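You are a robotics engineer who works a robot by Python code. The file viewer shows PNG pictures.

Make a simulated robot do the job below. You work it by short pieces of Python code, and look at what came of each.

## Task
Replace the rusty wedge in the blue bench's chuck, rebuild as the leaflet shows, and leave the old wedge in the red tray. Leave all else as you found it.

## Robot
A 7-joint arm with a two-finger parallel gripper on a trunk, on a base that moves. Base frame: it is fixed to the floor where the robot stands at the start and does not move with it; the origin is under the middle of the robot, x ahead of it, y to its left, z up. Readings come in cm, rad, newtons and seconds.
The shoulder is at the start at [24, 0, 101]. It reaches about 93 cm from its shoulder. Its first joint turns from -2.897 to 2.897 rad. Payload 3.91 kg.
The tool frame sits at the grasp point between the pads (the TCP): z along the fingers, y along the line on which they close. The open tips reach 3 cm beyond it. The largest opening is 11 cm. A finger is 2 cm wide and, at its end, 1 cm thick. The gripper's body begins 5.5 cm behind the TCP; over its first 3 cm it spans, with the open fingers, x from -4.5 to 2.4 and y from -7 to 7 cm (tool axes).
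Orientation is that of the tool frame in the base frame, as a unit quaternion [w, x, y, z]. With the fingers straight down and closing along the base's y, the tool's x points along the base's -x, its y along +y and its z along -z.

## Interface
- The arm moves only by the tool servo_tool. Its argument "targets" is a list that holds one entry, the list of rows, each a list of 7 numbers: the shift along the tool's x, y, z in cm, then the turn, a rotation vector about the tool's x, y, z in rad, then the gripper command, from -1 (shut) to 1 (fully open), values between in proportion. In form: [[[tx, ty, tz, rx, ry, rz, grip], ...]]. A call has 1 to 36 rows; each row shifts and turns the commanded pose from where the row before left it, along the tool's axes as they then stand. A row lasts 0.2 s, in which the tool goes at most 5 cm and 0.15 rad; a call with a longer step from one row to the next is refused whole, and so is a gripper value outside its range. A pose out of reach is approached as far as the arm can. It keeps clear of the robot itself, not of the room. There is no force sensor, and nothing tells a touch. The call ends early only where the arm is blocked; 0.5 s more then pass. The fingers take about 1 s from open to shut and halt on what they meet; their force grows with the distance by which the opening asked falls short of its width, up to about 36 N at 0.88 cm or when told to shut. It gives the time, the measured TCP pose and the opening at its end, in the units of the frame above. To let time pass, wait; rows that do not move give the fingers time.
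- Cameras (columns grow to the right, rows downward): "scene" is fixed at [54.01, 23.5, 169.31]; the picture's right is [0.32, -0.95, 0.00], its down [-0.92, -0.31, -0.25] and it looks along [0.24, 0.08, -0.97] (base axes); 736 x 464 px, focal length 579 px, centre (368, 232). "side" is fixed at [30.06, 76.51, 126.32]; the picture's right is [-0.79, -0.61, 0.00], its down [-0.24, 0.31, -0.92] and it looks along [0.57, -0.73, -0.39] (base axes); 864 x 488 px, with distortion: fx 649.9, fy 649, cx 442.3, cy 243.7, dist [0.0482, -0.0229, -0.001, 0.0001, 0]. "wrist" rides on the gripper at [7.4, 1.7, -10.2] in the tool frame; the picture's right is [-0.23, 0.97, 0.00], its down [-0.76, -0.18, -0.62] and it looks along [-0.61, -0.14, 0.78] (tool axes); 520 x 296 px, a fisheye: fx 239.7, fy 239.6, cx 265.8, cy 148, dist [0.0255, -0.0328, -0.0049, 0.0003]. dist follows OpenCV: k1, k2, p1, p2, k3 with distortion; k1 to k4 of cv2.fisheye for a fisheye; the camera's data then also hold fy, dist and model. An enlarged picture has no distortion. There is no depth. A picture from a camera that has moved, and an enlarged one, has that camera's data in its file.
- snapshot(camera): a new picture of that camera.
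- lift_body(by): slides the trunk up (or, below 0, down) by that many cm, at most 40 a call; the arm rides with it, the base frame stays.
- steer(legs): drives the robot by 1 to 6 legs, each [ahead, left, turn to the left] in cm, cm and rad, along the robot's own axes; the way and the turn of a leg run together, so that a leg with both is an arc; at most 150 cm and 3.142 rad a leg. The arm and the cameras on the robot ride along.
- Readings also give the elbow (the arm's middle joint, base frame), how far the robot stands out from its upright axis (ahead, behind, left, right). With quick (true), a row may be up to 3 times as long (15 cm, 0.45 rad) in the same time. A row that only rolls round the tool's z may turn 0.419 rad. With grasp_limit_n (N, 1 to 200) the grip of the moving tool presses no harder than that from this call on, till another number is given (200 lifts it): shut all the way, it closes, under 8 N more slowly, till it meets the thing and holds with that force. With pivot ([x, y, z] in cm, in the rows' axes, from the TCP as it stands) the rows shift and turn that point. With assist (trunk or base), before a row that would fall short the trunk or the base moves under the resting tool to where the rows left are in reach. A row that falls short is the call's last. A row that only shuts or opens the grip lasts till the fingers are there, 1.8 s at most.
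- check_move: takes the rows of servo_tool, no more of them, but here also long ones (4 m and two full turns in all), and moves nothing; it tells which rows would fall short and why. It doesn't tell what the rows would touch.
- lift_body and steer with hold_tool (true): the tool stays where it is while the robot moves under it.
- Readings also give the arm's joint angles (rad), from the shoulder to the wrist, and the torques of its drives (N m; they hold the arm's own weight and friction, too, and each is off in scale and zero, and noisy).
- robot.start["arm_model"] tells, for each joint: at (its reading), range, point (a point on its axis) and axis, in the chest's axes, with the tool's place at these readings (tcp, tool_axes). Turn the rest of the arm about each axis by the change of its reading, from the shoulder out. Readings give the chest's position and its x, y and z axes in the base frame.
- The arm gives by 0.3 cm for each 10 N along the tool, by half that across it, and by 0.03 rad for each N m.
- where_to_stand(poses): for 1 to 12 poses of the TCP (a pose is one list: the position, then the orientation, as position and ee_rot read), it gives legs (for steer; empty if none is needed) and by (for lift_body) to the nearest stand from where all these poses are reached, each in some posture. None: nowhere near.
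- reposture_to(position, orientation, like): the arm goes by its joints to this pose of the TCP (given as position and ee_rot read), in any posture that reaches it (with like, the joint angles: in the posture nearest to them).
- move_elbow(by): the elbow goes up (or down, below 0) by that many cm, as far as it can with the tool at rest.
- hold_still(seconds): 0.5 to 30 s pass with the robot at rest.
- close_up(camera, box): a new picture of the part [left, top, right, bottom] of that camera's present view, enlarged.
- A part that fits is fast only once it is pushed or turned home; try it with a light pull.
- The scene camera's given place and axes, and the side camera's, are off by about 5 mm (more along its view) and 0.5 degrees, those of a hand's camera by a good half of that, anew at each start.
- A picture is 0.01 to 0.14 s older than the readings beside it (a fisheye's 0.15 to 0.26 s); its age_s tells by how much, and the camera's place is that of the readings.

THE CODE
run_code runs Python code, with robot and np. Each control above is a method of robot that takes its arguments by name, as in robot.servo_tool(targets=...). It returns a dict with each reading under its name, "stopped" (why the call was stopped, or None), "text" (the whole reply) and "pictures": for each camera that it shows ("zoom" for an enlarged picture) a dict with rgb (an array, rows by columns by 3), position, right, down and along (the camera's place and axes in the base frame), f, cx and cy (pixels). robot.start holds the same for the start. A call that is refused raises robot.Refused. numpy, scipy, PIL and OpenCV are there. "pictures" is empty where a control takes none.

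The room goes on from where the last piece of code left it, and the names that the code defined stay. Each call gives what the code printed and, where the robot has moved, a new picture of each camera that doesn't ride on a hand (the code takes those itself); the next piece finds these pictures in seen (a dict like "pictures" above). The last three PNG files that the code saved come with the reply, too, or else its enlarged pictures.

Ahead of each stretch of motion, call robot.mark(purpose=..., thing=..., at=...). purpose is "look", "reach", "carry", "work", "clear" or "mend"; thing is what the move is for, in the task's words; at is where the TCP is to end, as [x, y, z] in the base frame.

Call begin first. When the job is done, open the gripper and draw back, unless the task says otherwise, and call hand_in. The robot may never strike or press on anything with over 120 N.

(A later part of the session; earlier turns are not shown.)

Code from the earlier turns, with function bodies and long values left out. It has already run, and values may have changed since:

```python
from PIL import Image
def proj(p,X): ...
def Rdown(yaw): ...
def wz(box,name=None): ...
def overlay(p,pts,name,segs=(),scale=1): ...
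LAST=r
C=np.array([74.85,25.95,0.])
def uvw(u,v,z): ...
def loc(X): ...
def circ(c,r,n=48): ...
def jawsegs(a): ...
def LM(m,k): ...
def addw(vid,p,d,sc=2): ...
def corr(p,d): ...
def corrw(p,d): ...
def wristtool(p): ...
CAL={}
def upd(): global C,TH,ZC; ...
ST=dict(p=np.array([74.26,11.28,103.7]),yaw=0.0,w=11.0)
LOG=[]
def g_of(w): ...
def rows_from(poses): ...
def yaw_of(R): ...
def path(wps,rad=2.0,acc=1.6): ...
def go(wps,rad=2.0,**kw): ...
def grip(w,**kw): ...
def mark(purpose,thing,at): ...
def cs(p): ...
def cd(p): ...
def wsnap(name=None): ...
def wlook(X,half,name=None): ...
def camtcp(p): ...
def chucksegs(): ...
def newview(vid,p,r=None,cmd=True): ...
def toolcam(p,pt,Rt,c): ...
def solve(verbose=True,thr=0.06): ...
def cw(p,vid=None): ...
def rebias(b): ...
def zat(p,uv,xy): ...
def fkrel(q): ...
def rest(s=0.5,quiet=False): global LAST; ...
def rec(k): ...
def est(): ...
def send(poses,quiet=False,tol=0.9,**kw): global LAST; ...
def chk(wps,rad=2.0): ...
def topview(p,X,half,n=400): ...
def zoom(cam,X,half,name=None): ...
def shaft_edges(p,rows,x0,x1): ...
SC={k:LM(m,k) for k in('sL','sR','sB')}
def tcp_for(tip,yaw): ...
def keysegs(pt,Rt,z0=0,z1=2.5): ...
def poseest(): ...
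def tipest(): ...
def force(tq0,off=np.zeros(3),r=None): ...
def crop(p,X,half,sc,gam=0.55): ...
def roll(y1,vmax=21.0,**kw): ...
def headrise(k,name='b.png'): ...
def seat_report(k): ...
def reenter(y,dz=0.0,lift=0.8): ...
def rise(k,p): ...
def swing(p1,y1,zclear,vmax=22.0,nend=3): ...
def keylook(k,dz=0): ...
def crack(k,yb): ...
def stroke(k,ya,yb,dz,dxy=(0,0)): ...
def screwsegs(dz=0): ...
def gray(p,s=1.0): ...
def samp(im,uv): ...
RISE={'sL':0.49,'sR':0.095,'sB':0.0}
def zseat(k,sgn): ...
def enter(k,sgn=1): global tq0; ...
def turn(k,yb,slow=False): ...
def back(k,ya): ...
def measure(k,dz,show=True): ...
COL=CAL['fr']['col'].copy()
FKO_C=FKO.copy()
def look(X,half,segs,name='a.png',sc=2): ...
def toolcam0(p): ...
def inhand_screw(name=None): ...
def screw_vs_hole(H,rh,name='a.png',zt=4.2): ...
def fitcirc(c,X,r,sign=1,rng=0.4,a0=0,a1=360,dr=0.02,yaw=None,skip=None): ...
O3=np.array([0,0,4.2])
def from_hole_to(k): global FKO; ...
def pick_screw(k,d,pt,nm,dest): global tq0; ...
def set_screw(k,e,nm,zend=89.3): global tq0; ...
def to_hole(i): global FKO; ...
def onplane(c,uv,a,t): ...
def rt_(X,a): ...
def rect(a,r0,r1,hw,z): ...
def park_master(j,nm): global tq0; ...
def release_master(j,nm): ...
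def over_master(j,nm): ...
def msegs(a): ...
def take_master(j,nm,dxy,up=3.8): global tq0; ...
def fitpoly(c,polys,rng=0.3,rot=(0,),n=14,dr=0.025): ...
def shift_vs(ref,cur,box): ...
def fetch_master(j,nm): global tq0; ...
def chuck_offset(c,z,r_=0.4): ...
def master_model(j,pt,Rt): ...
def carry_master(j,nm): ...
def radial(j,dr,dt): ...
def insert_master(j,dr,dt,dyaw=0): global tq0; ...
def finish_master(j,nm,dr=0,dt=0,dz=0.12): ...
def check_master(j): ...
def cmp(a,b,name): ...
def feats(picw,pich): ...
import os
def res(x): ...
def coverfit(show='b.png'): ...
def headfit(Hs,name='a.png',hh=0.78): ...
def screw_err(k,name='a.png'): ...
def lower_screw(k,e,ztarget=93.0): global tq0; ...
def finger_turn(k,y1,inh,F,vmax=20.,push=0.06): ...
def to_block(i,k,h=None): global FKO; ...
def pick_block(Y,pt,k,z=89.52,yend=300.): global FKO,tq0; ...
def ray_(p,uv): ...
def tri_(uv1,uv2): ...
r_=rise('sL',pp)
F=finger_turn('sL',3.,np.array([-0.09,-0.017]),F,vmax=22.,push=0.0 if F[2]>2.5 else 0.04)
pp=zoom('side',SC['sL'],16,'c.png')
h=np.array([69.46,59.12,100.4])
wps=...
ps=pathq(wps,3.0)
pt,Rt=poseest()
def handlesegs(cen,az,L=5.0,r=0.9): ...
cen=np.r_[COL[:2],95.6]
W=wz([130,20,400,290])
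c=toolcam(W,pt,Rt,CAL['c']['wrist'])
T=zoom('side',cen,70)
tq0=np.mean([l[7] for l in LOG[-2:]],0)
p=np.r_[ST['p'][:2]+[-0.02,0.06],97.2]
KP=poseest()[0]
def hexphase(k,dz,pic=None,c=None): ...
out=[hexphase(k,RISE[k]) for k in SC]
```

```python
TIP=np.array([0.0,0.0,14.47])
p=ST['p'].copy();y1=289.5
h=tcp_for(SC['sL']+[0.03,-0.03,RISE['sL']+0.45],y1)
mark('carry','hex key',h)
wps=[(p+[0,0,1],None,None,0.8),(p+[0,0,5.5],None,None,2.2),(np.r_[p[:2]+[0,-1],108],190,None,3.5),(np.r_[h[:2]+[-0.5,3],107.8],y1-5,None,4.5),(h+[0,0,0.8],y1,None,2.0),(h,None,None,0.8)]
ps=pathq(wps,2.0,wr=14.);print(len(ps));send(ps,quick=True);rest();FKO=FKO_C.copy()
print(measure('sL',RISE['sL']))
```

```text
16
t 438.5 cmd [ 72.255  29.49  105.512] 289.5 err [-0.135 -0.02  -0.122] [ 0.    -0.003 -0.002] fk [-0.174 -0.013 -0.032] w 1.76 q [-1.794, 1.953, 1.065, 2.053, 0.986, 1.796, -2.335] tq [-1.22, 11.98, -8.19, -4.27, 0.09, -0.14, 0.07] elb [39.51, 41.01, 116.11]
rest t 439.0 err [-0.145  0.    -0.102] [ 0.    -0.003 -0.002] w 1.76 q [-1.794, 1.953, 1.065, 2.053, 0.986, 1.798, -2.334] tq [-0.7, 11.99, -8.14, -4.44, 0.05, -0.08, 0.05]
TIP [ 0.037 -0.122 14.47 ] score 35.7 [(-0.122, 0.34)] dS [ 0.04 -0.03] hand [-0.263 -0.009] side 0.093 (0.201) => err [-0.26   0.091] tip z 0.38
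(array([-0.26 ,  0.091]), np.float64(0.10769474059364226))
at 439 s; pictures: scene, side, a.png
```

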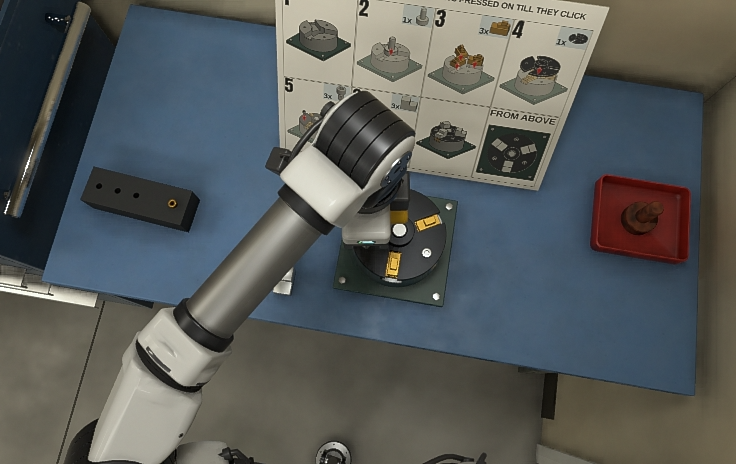

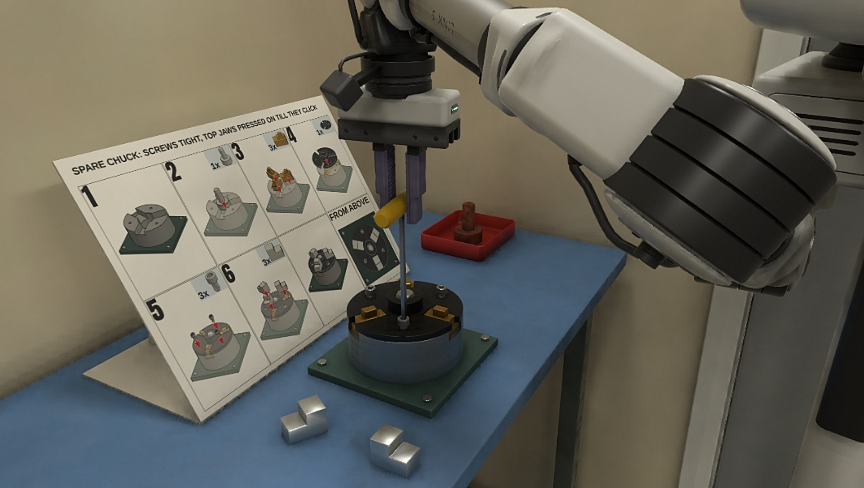

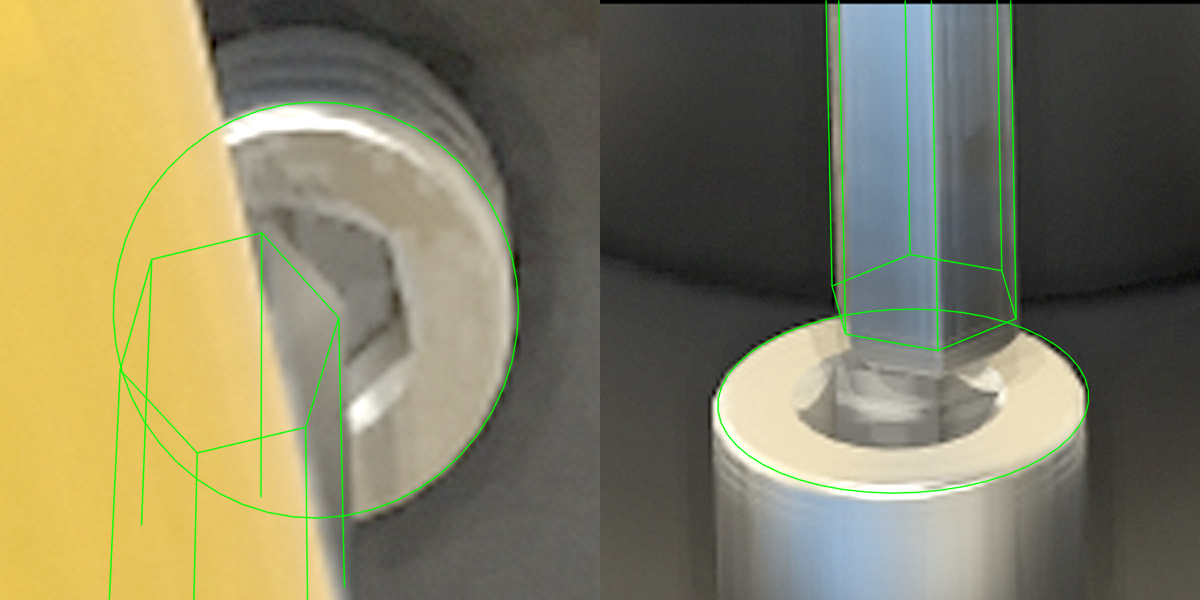

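```python
mark('work','left cover screw',ST['p']-[0,0,0.8])
TIP[:2]=[0.02,-0.10]
p=ST['p']+[0.22,-0.05,-0.14]
send([(ST['p']+[0.14,-0.03,-0.05],ST['yaw'],0),(p,ST['yaw'],0)]);rest(quiet=True)
print(measure('sL',RISE['sL']))
```

```text
t 439.7 cmd [ 72.475  29.44  105.372] 289.5 err [-0.035  0.06  -0.122] [ 0.     0.    -0.005] fk [-0.065  0.106 -0.009] w 1.76 q [-1.787, 1.953, 1.073, 2.049, 0.991, 1.792, -2.334] tq [-0.82, 11.57, -8.05, -4.01, 0.1, -0.16, 0.01] elb [39.51, 40.91, 115.71]
TIP [ 0.046 -0.098 14.47 ] score 30.1 [(-0.098, 0.33)] dS [0.05 0.01] hand [0.041 0.008] side -0.112 (-0.036) => err [0.044 0.078] tip z 0.21
(array([0.044, 0.078]), np.float64(0.07587127194942356))
at 440 s; pictures: scene, side, a.png
```

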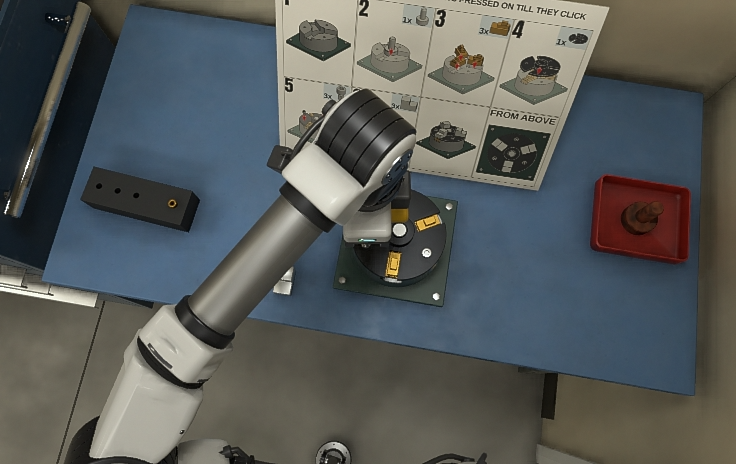

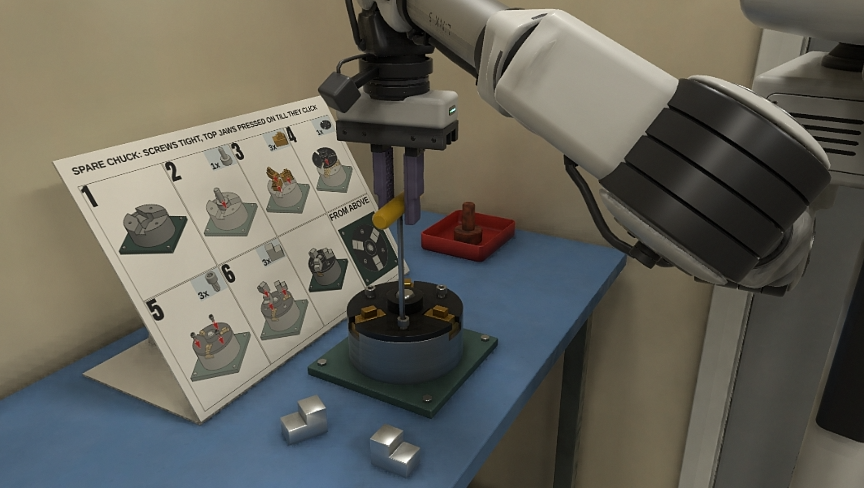

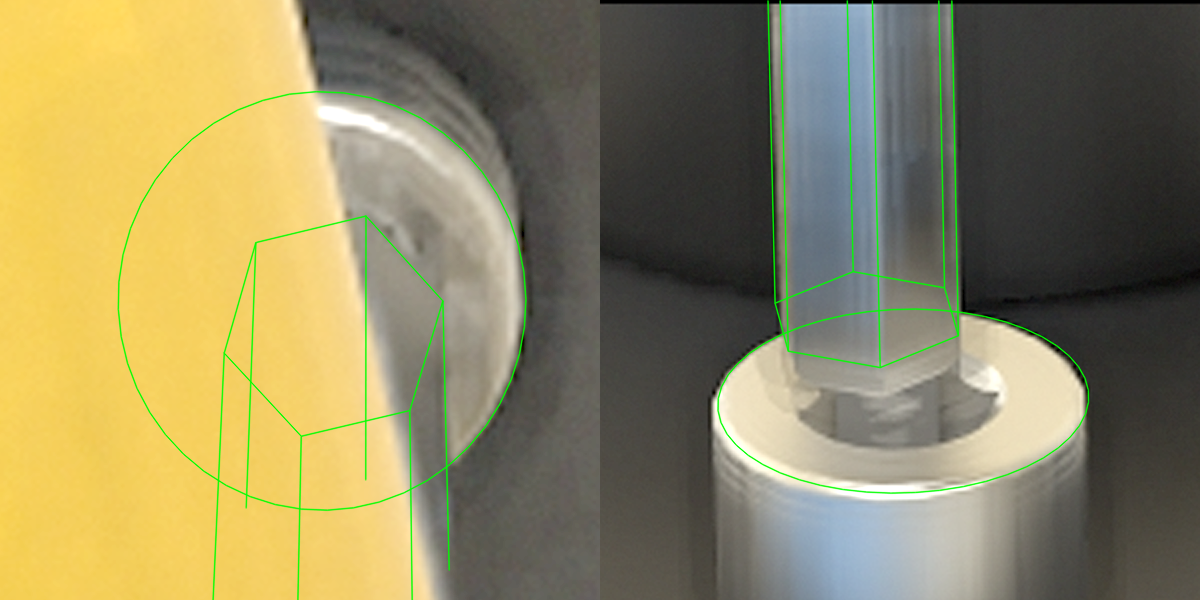

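```python
def insert(k,err,depth=0.42,gain=0.85):
    global tq0
    tq0=np.mean([l[7] for l in LOG[-2:]],0)
    h=tipest()[2]-SC[k][2]-RISE[k]
    p=ST['p']-np.r_[np.array(err)*gain,0];y=ST['yaw']
    D_=h+depth
    send([(p-[0,0,a],y,0) for a in(min(0.05,h*0.3),h*0.8,h+0.12,h+0.27)],quiet=True);F=force(tq0,TIP)
    print('F',F,'tip',tipest()-SC[k]-[0,0,RISE[k]])
    return F,p-[0,0,D_]
F,pseat=insert('sL',[0.055,0.07])
zoom('side',SC['sL'],16,'b.png')
```

```text
F [ 0.07  -0.014 -0.891 -0.029] tip [-0.017 -0.003 -0.343]
at 441 s; pictures: scene, side, b.png
```

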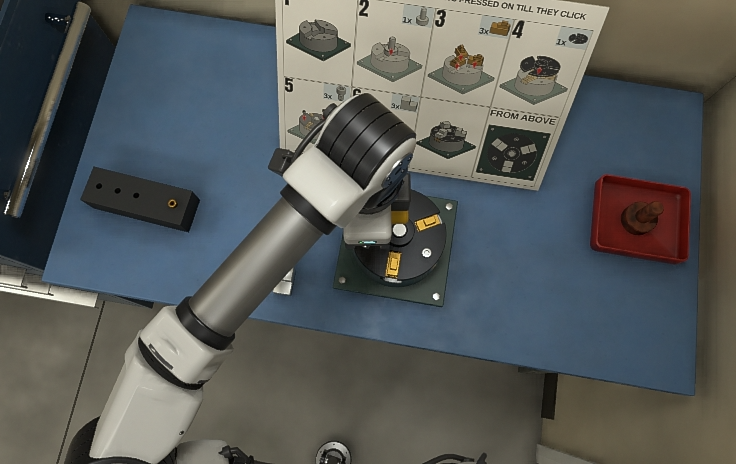

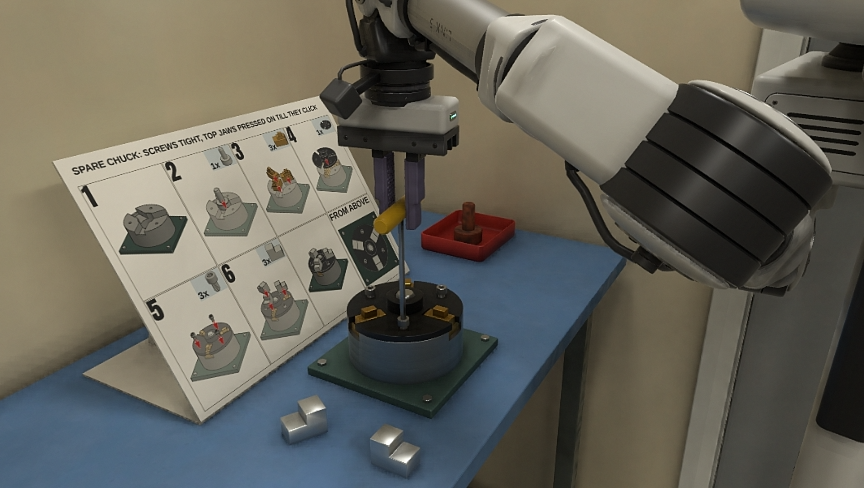

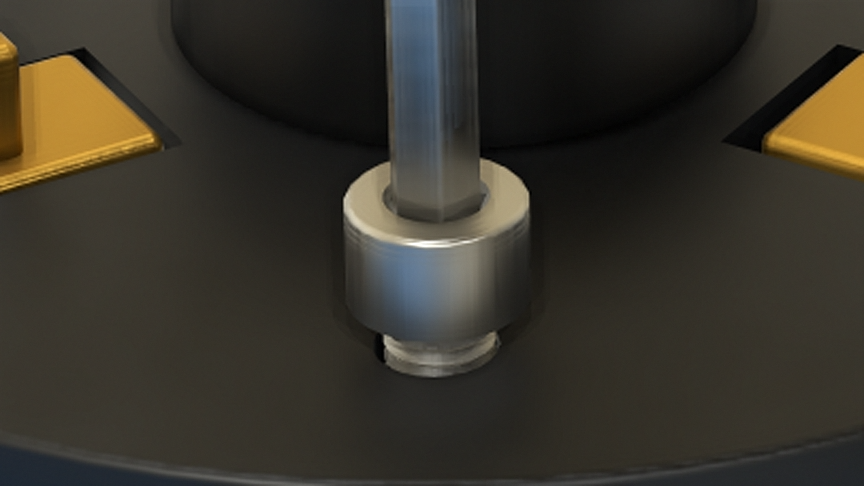

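```python
def rxy(y): return Rdown(np.radians(y))@(TIP*[1,1,0])
def stroke(k,y1,pseat,vmax=22.):
    y0=ST['yaw'];ax=pseat+rxy(y0);ENT[k]=ax.copy()
    ps=[(pseat,y0-2,0)];sv=dict(ST);ST['yaw']=y0-2;ys=[r_[1] for r_ in roll(y1,vmax)];ST.update(sv)
    ps+=[(ax-rxy(y)-[0,0,0.125*(y0-y)/360],y,0) for y in ys]
    send(ps,quiet=True,quick=True);F=force(tq0,TIP)
    pp=headrise(k,'b.png');r_=rise(k,pp);e=LOG[-1][4]
    print('stroke to',y1,'F',F,'lag %.1f'%np.degrees(e[2]),'j7',LAST['joint angles'][6],'tq7',LAST['joint torques'][6],'rise',[float(a) for a in r_],'depth %.2f'%(SC[k][2]+r_[0]-tipest()[2]),'t',LAST['time'])
    return r_,F
def rewind(k,ya,h=0.3):
    p=ST['p'].copy();y0=ST['yaw'];dz=SC[k][2]+RISE[k]+h-tipest()[2];ax0=p+rxy(y0);zt=p[2]+dz
    ps=[(p+[0,0,dz*0.5],y0+2,0),(p+[0,0,dz+0.08],y0+4,0)]
    sv=dict(ST);ST['yaw']=y0+4;ys=[r_[1] for r_ in roll(ya,23.)];ST.update(sv)
    for i,y in enumerate(ys):
        t=(i+1)/len(ys);ax=ax0+(ENT[k]-ax0)*t;ps.append((np.r_[ax[:2],zt+0.08*(1-t)+0.15*np.sin(np.pi*t)]-rxy(y),y,0))
    send(ps,quiet=True,quick=True);rest(quiet=True)
ENT={}
r_,F=stroke('sL',-12.,pseat)
if abs(r_[0]-(RISE['sL']-0.102))>0.03: raise RuntimeError('unexpected rise')
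RISE['sL']=float(r_[0])
rewind('sL',295.)
print(measure('sL',RISE['sL']))
```

```text
stroke to -12.0 F [-0.271  1.1    1.151 -0.043] lag 0.1 j7 2.843 tq7 -0.03 rise [0.28, -0.008, 0.95] depth 0.41 t 445.0
TIP [ 0.062 -0.058 14.47 ] score 32.1 [(-0.058, 0.28)] dS [0.08 0.05] hand [-0.013 -0.012] side -0.035 (0.018) => err [-0.011  0.033] tip z 0.19
(array([-0.011,  0.033]), np.float64(0.05292238819382712))
at 449 s; pictures: scene, side, b.png, a.png
```

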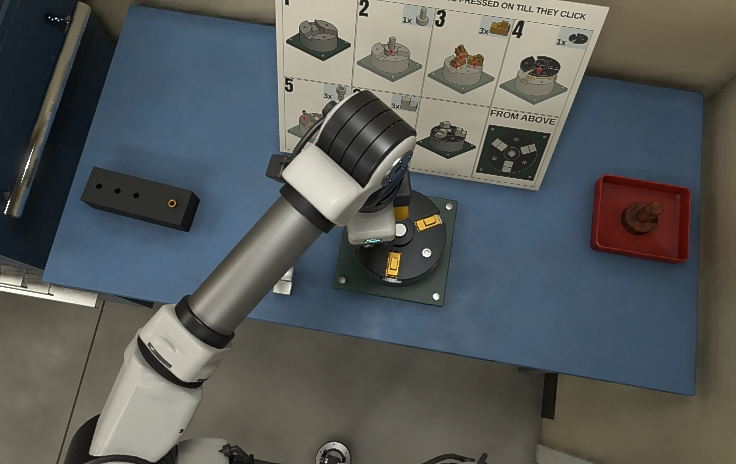

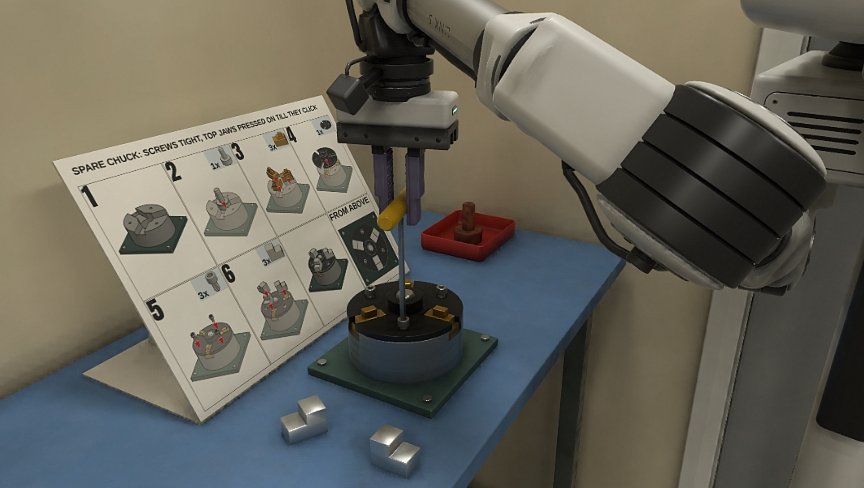

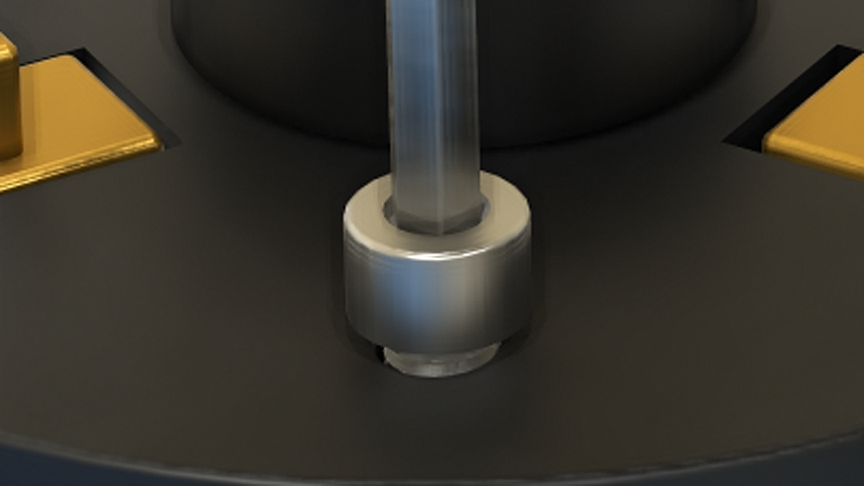

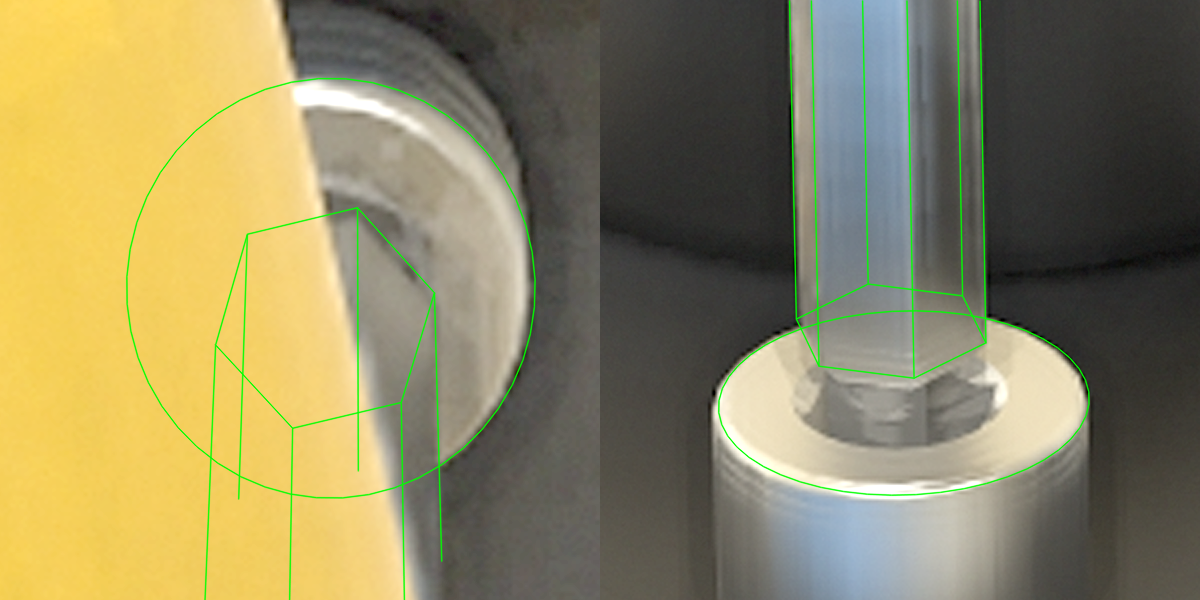

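```python
def enter2(k,err=None):
    if err is None:
        t0=TIP[0];err,dis=measure(k,RISE[k]);TIP[0]=t0+0.3*(TIP[0]-t0)
        if np.linalg.norm(err)>0.2 or dis>0.14: raise RuntimeError('check the measurement')
    F,pseat=insert(k,err,gain=0.7)
    if F[2]>4.5: raise RuntimeError('key not entering')
    return pseat
def cycle(k,yb,ya,err=None):
    y0=ST['yaw'];pseat=enter2(k,err)
    r_,F=stroke(k,yb,pseat)
    if abs(r_[0]-(RISE[k]-0.125*(y0-yb-7)/360))>0.03: raise RuntimeError('unexpected rise')
    RISE[k]=float(r_[0]);rewind(k,ya)
TIP[0]=0.05
cycle('sL',-12.,295.,err=np.array([-0.005,0.025]))
cycle('sL',-12.,295.)
print(measure('sL',RISE['sL']))
```

```text
F [-0.134  0.792 -0.579  0.039] tip [ 0.05  -0.035 -0.237]
stroke to -12.0 F [-0.147 -0.022  0.271 -0.037] lag 0.1 j7 2.864 tq7 -0.01 rise [0.176, -0.008, 0.96] depth 0.43 t 454.1
TIP [ 0.069 -0.058 14.47 ] score 32.8 [(-0.058, 0.31)] dS [ 0.1  -0.02] hand [ 0.   -0.03] side -0.044 (0.019) => err [0.003 0.024] tip z 0.25
F [-0.485  0.055  0.85   0.021] tip [ 0.059 -0.009 -0.215]
stroke to -12.0 F [0.222 0.417 1.317 0.065] lag -0.1 j7 2.869 tq7 0.06 rise [0.072, 0.0, 0.98] depth 0.28 t 463.2
TIP [ 0.068 -0.066 14.47 ] score 34.0 [(-0.066, 0.31)] dS [ 0.08 -0.06] hand [-0.025 -0.103] side 0.048 (0.087) => err [-0.023 -0.069] tip z 0.11
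(array([-0.023, -0.069]), np.float64(0.03938948118728408))
at 468 s; pictures: scene, side, b.png, a.png
```

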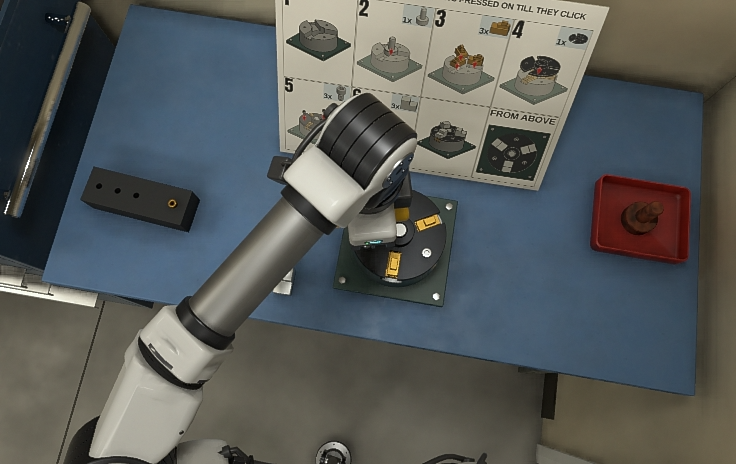

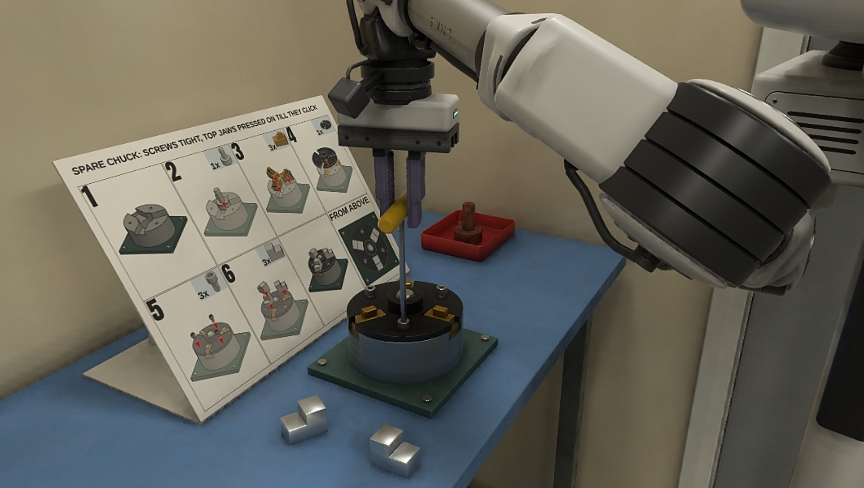

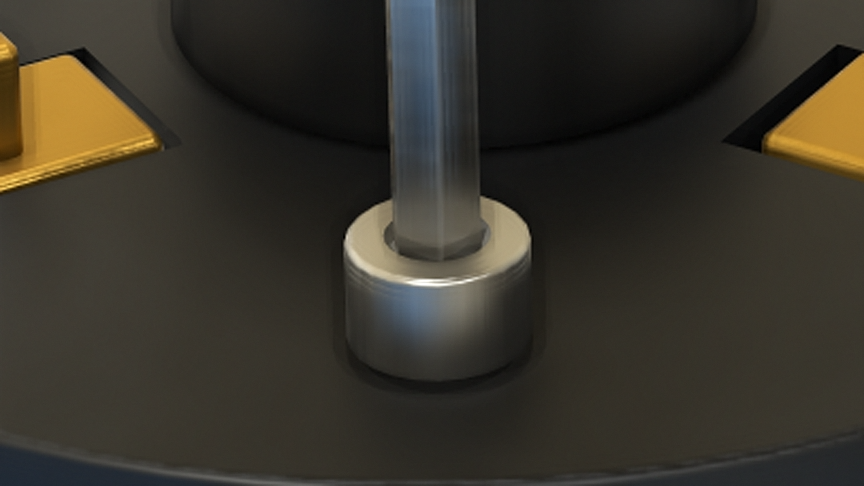

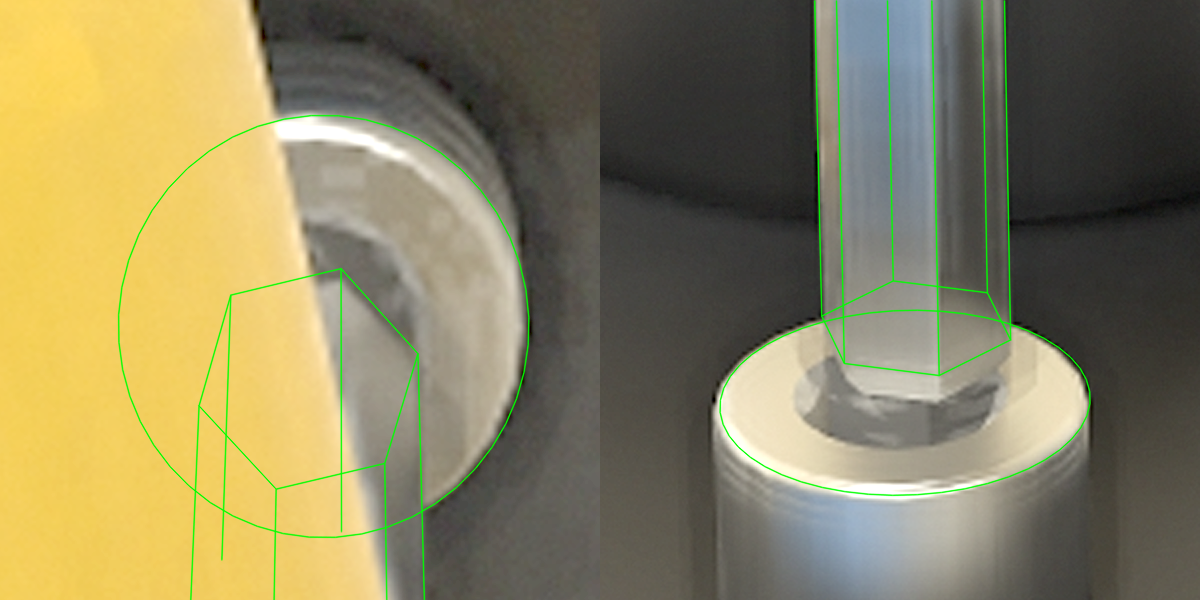

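```python
def feel(k,dy,n=2):
    y0=ST['yaw'];ax=ST['p']+rxy(y0)
    send([(ax-rxy(y0-dy*t)-[0,0,0.125*dy*t/360],y0-dy*t,0) for t in np.arange(1,n+1)/n],quiet=True)
    e=LOG[-1][4];r_=rise(k,headrise(k,'b.png'));F=force(tq0,TIP)
    print('yaw %.1f'%ST['yaw'],'tq7',LAST['joint torques'][6],'lag %.2f'%np.degrees(e[2]),'w',LAST['gripper_width'],'F',F,'rise',[float(a) for a in r_],'j7',LAST['joint angles'][6])
    return LAST['joint torques'][6]-tq0[6],r_[0]
TIP[0]=0.055
F,pseat=insert('sL',[-0.023,-0.069],depth=0.47,gain=0.7)
if F[2]>4.5: raise RuntimeError('key not entering')
r_,F=stroke('sL',64.,pseat)
if abs(LAST['joint torques'][6]-tq0[6])<0.15:
    for i in range(3):
        t,r0=feel('sL',10)
        if abs(t)>0.14: break
```

```text
F [-0.3    0.141  0.244  0.032] tip [ 0.07  -0.016 -0.206]
stroke to 64.0 F [-0.014 -0.357  0.464  0.029] lag 0.0 j7 1.566 tq7 0.07 rise [-0.008, 0.0, 0.95] depth 0.41 t 471.8
yaw 54.0 tq7 0.06 lag -0.36 w 1.76 F [ 0.128 -0.314  0.658  0.022] rise [-0.008, 0.0, 0.95] j7 1.742
yaw 44.0 tq7 0.1 lag -0.21 w 1.76 F [ 0.07  -0.039 -0.459  0.058] rise [-0.008, 0.0, 0.94] j7 1.929
yaw 34.0 tq7 0.26 lag 0.08 w 1.76 F [ 0.193 -0.66   0.828  0.224] rise [-0.016, 0.0, 0.94] j7 2.073
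at 474 s; pictures: scene, side, b.png
```

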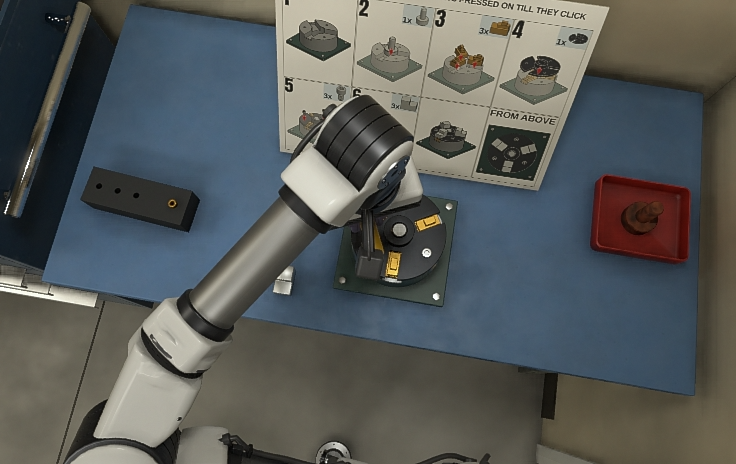

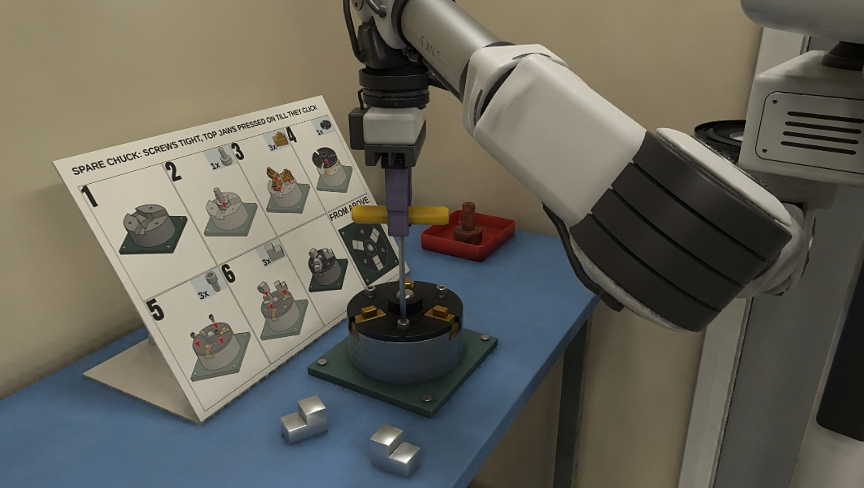

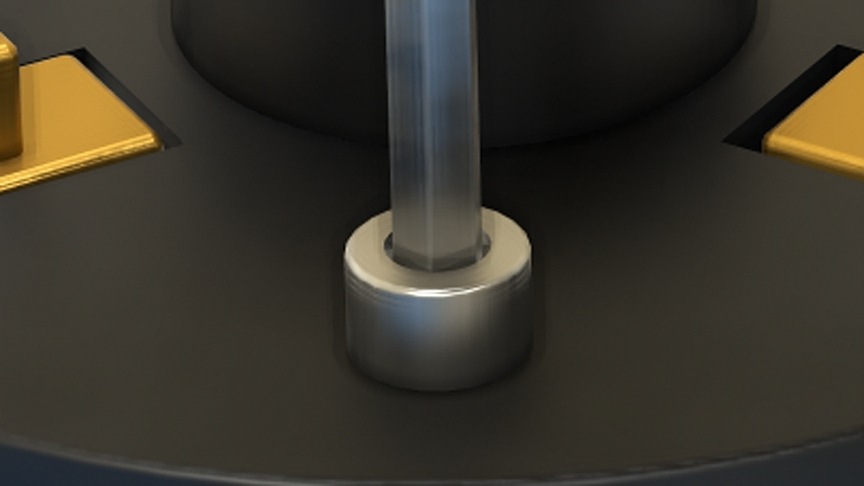

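```python
A0=wz([130,20,400,290])
for i in range(3):
    t,r0=feel('sL',4,1)
    if t>0.5 or LAST['gripper_width']>1.85: break
A1=wz([130,20,400,290]);Image.fromarray(np.hstack([A0['rgb'],A1['rgb']]).astype(np.uint8)).save('a.png')
```

```text
yaw 30.0 tq7 0.35 lag -0.09 w 1.76 F [ 0.122 -1.529  0.539  0.305] rise [-0.016, 0.0, 0.96] j7 2.164
yaw 26.0 tq7 0.44 lag 0.24 w 1.76 F [ 0.427 -1.726 -0.329  0.394] rise [-0.016, 0.0, 0.95] j7 2.218
yaw 22.0 tq7 0.5 lag 0.15 w 1.76 F [ 0.096 -1.123  0.233  0.461] rise [-0.016, 0.0, 0.95] j7 2.279
at 476 s; pictures: scene, side, b.png, a.png
```

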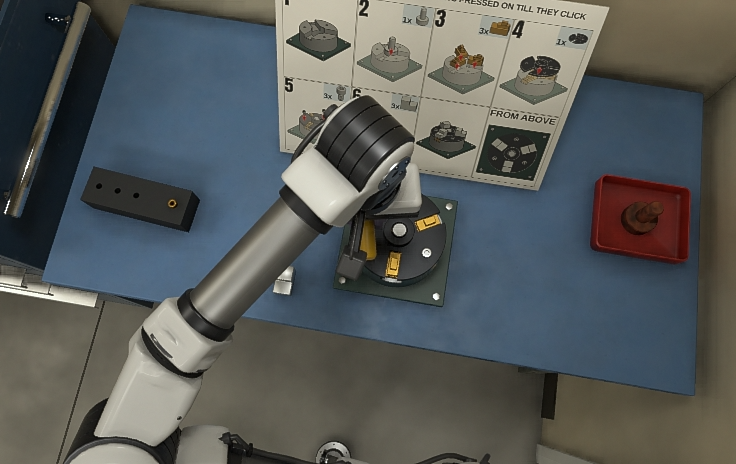

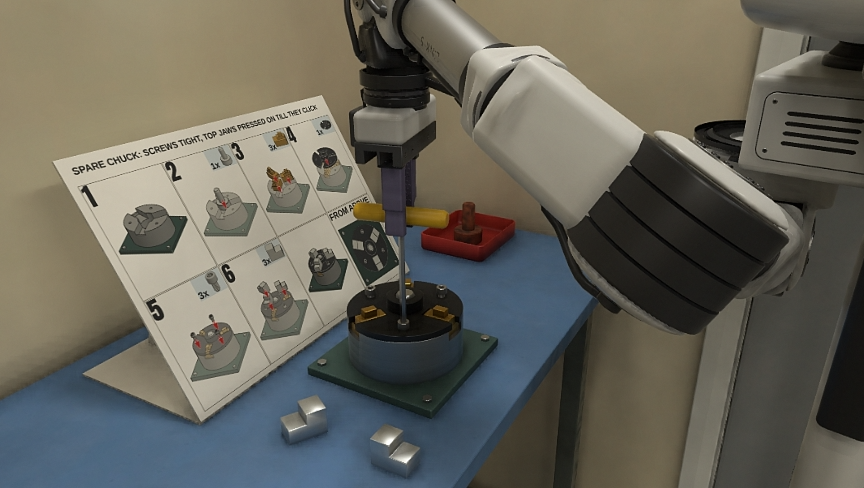

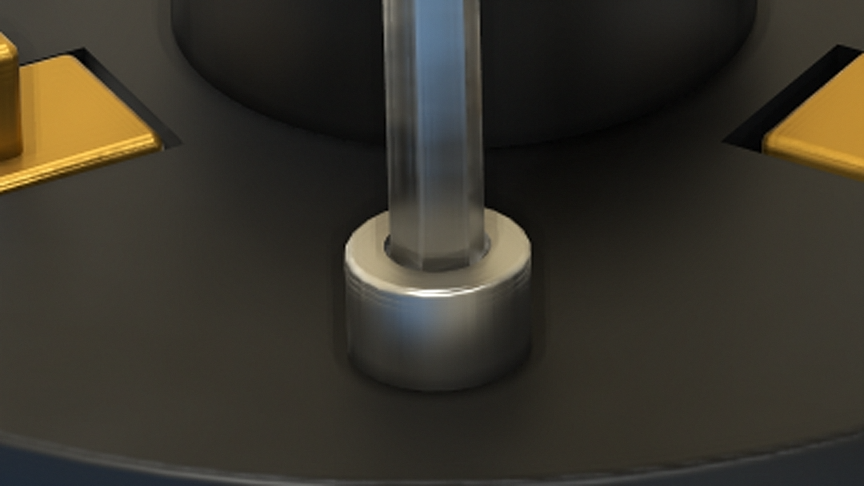

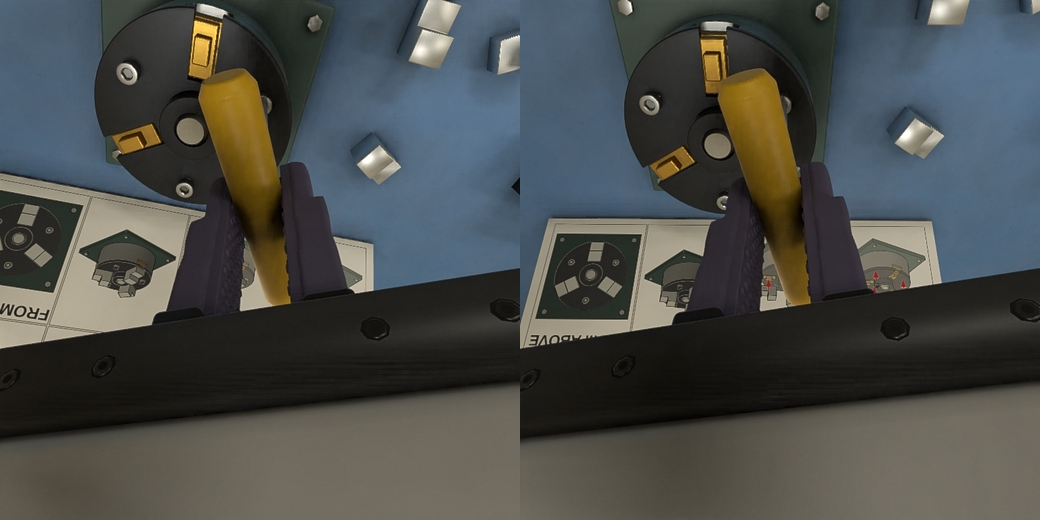

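```python
for l in LOG:
    if 103.9<l[1][2]<104.75 and l[0]<300 and l[2]<60 and np.linalg.norm(l[1][:2]-C[:2])<6:
        print(round(l[0],1),l[1],round(l[2],1),'lag',round(np.degrees(l[4][2]),2),'tq7',l[7][6],'w',l[5])
print(np.mean([l[7][6] for l in LOG]),np.std([l[7][6] for l in LOG]))
```

```text
45.7 [ 72.131  29.45  104.279] 39 lag 0.01 tq7 -0.03 w 1.77
47.3 [ 72.151  29.43  104.329] 39 lag 0.01 tq7 -0.03 w 1.77
48.3 [ 72.151  29.43  104.329] 51 lag -0.18 tq7 0.01 w 1.77
59.6 [ 72.151  29.47  104.429] 10 lag 0.33 tq7 -0.02 w 1.77
67.6 [ 72.151  29.47  104.599] 10 lag 0.33 tq7 -0.02 w 1.77
75.6 [ 72.151  29.47  104.699] 10 lag 0.33 tq7 0.01 w 1.77
102.1 [ 73.553  20.917 104.36 ] 9 lag 0.06 tq7 -0.02 w 1.77
110.5 [ 73.523  20.947 104.49 ] -5 lag 0.3 tq7 -0.02 w 1.77
113.3 [ 73.391  21.029 104.495] -5 lag 0.19 tq7 0.06 w 1.77
123.4 [ 73.412  21.039 104.598] -5.0 lag -0.16 tq7 0.0 w 1.77
132.8 [ 73.513  21.049 104.71 ] -5.0 lag -0.16 tq7 0.0 w 1.77
152.4 [ 80.116  26.372 104.4  ] 9 lag 0.18 tq7 0.0 w 1.77
162.1 [ 80.192  26.375 104.503] 5.0 lag 0.27 tq7 -0.01 w 1.77
171.6 [ 80.171  26.353 104.606] 5.0 lag 0.39 tq7 0.03 w 1.77
180.7 [ 80.187  26.404 104.709] 5.0 lag 0.39 tq7 0.0 w 1.77
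0.02567857142857143 0.05632403291378796
at 476 s; pictures: none, as the robot has not moved
```

```python
for l in LOG:
    if 45<l[0]<58: print(round(l[0],1),l[1],round(l[2],1),'lag',round(np.degrees(l[4][2]),2),'tq7',l[7][6],'w',l[5])
for i in range(3):
    t,r0=feel('sL',4,1)
    if t>0.66 or LAST['gripper_width']>1.82: break
A1=wz([130,20,400,290]);Image.fromarray(np.hstack([A0['rgb'],A1['rgb']]).astype(np.uint8)).save('a.png')
```

```text
45.7 [ 72.131  29.45  104.279] 39 lag 0.01 tq7 -0.03 w 1.77
47.3 [ 72.151  29.43  104.329] 39 lag 0.01 tq7 -0.03 w 1.77
48.3 [ 72.151  29.43  104.329] 51 lag -0.18 tq7 0.01 w 1.77
49.3 [ 72.151  29.43  104.329] 63 lag 0.09 tq7 0.03 w 1.77
50.3 [ 72.151  29.47  104.329] 81.0 lag 0.08 tq7 -0.1 w 1.77
51.3 [ 72.151  29.47  104.329] 99.0 lag 0.24 tq7 0.02 w 1.77
52.4 [ 72.151  29.47  104.329] 123.0 lag -0.07 tq7 0.03 w 1.77
55.1 [ 72.151  29.47  104.329] 320.0 lag 0.27 tq7 0.06 w 1.77
yaw 18.0 tq7 0.55 lag 0.42 w 1.76 F [ 0.68  -1.8   -2.829  0.503] rise [-0.016, 0.0, 0.95] j7 2.354
yaw 14.0 tq7 0.64 lag 0.48 w 1.76 F [-0.196 -1.244  0.118  0.599] rise [-0.016, 0.0, 0.96] j7 2.414
yaw 10.0 tq7 0.73 lag 0.90 w 1.76 F [ 0.299 -1.619  0.213  0.691] rise [-0.016, 0.0, 0.96] j7 2.47
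at 478 s; pictures: scene, side, b.png, a.png
```

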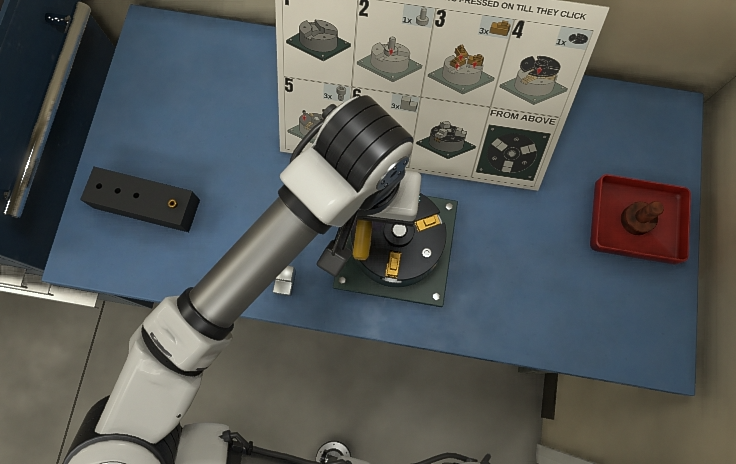

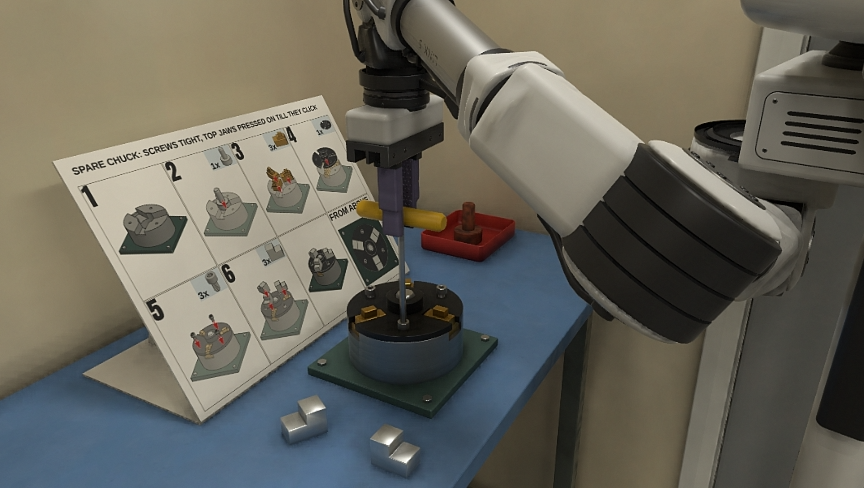

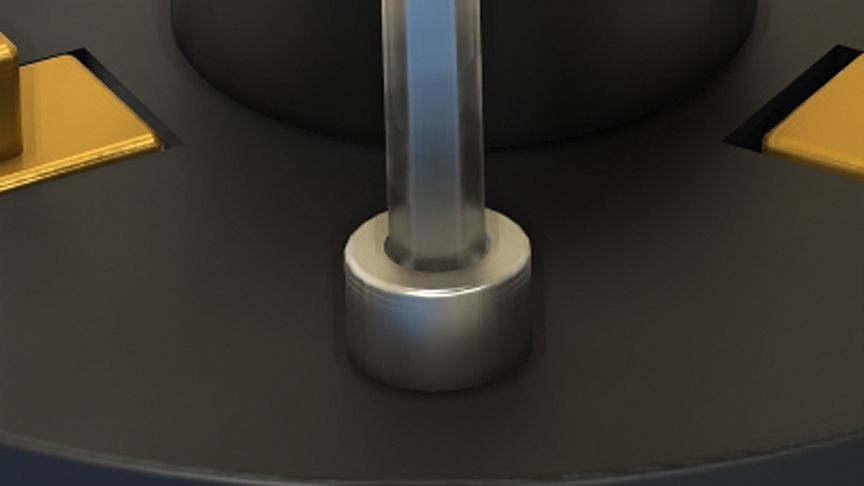

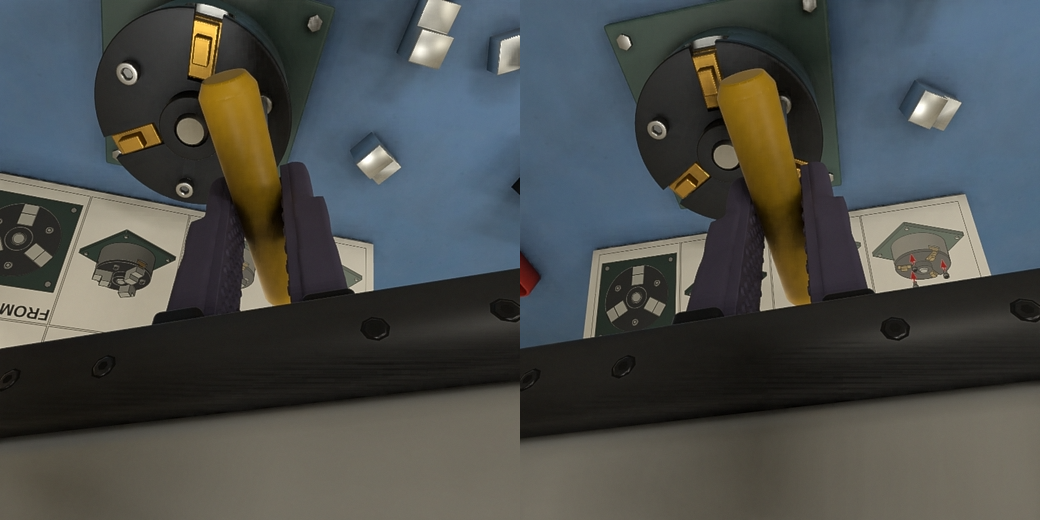

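```python
def transfer(k,y1,off=np.zeros(2),h=0.4,test=False):
    p=ST['p'].copy();y0=ST['yaw'];ax=p+rxy(y0)
    p1=tcp_for(SC[k]+[off[0],off[1],RISE[k]+h+0.08],y1)
    ps=[(ax-rxy(y0+3),y0+3,0),(ax-rxy(y0+6)+[0,0,0.1],y0+6,0),(ax-rxy(y0+6)+[0,0,0.6],y0+6,0),(ax-rxy(y0+8)+[0,0,1.5],y0+8,0)]
    sv=dict(ST);ST['p']=ps[-1][0].copy();ST['yaw']=y0+8;ps+=swing(p1,y1,106.9);ST.update(sv)
    if test: print(len(ps),robot.check_move(targets=[rows_from(ps+[(p1-[0,0,0.9],y1,0)])])['text']);return
    mark('carry','hex key',p1)
    send(ps,quick=True);rest(quiet=True)
RISE['sB']=0.408
for y in(318,315,313): transfer('sB',y,test=True)
```

```text
22 every row is in reach
22 every row is in reach
22 every row is in reach
at 478 s; pictures: scene, side
```

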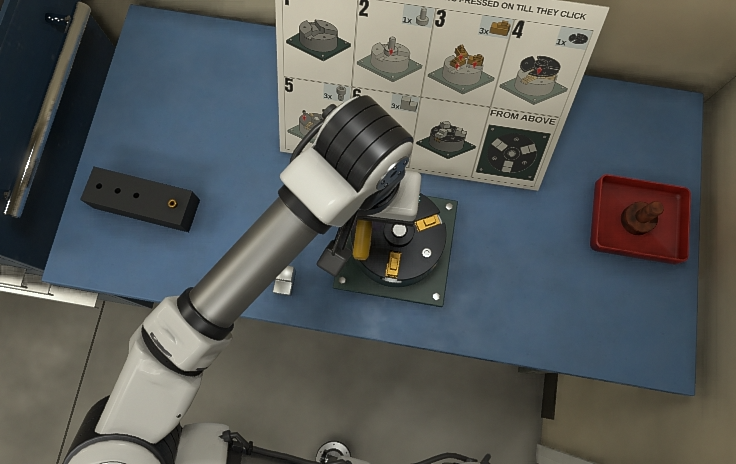

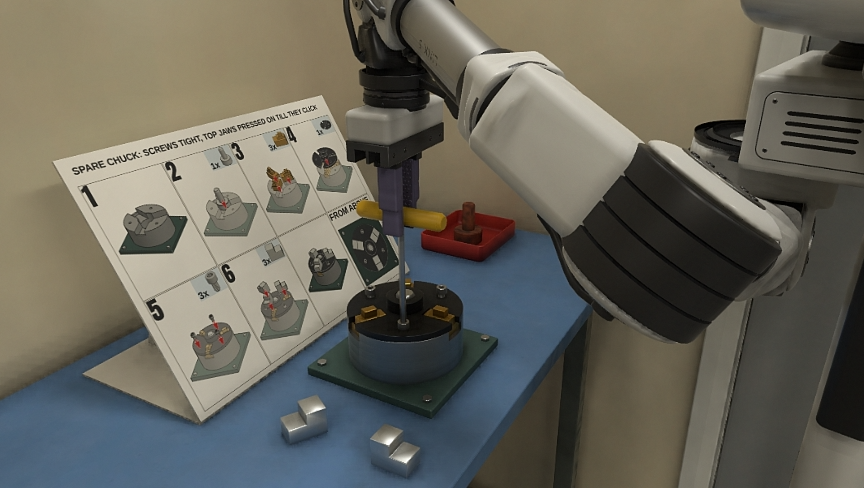

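```python
print(ENT['sL'][:2]-SC['sL'][:2])
transfer('sB',315.,off=np.array([0.08,-0.03]))
print(LOG[-1][3],LAST['joint angles'])
t0=TIP[0];print(measure('sB',RISE['sB']));TIP[0]=t0
pp=zoom('side',SC['sL'],16,'b.png');print(rise('sL',pp))
```

```text
[ 0.138 -0.093]
t 482.5 cmd [ 80.464  26.397 105.558] 315.0 err [-0.144 -0.117 -0.298] [ 0.001 -0.003 -0.   ] fk [-0.099 -0.056 -0.21 ] w 1.76 q [-1.503, 1.948, 1.155, 1.894, 1.07, 1.813, -2.885] tq [-0.98, 13.99, -8.82, -3.51, 0.05, -0.15, 0.04] elb [49.07, 41.35, 115.4]
[-0.154 -0.117 -0.288] [-1.503, 1.948, 1.155, 1.894, 1.07, 1.813, -2.887]
TIP [ 0.055 -0.05  14.47 ] score 35.0 [(-0.05, 0.59)] dS [ 0.07 -0.02] hand [-0.055 -0.04 ] side 0.018 (0.067) => err [-0.038 -0.022] tip z 0.23
(array([-0.038, -0.022]), np.float64(0.049222442859072686))
(np.float64(-0.008), np.float64(0.0), 0.89)
at 483 s; pictures: scene, side, a.png, b.png
```

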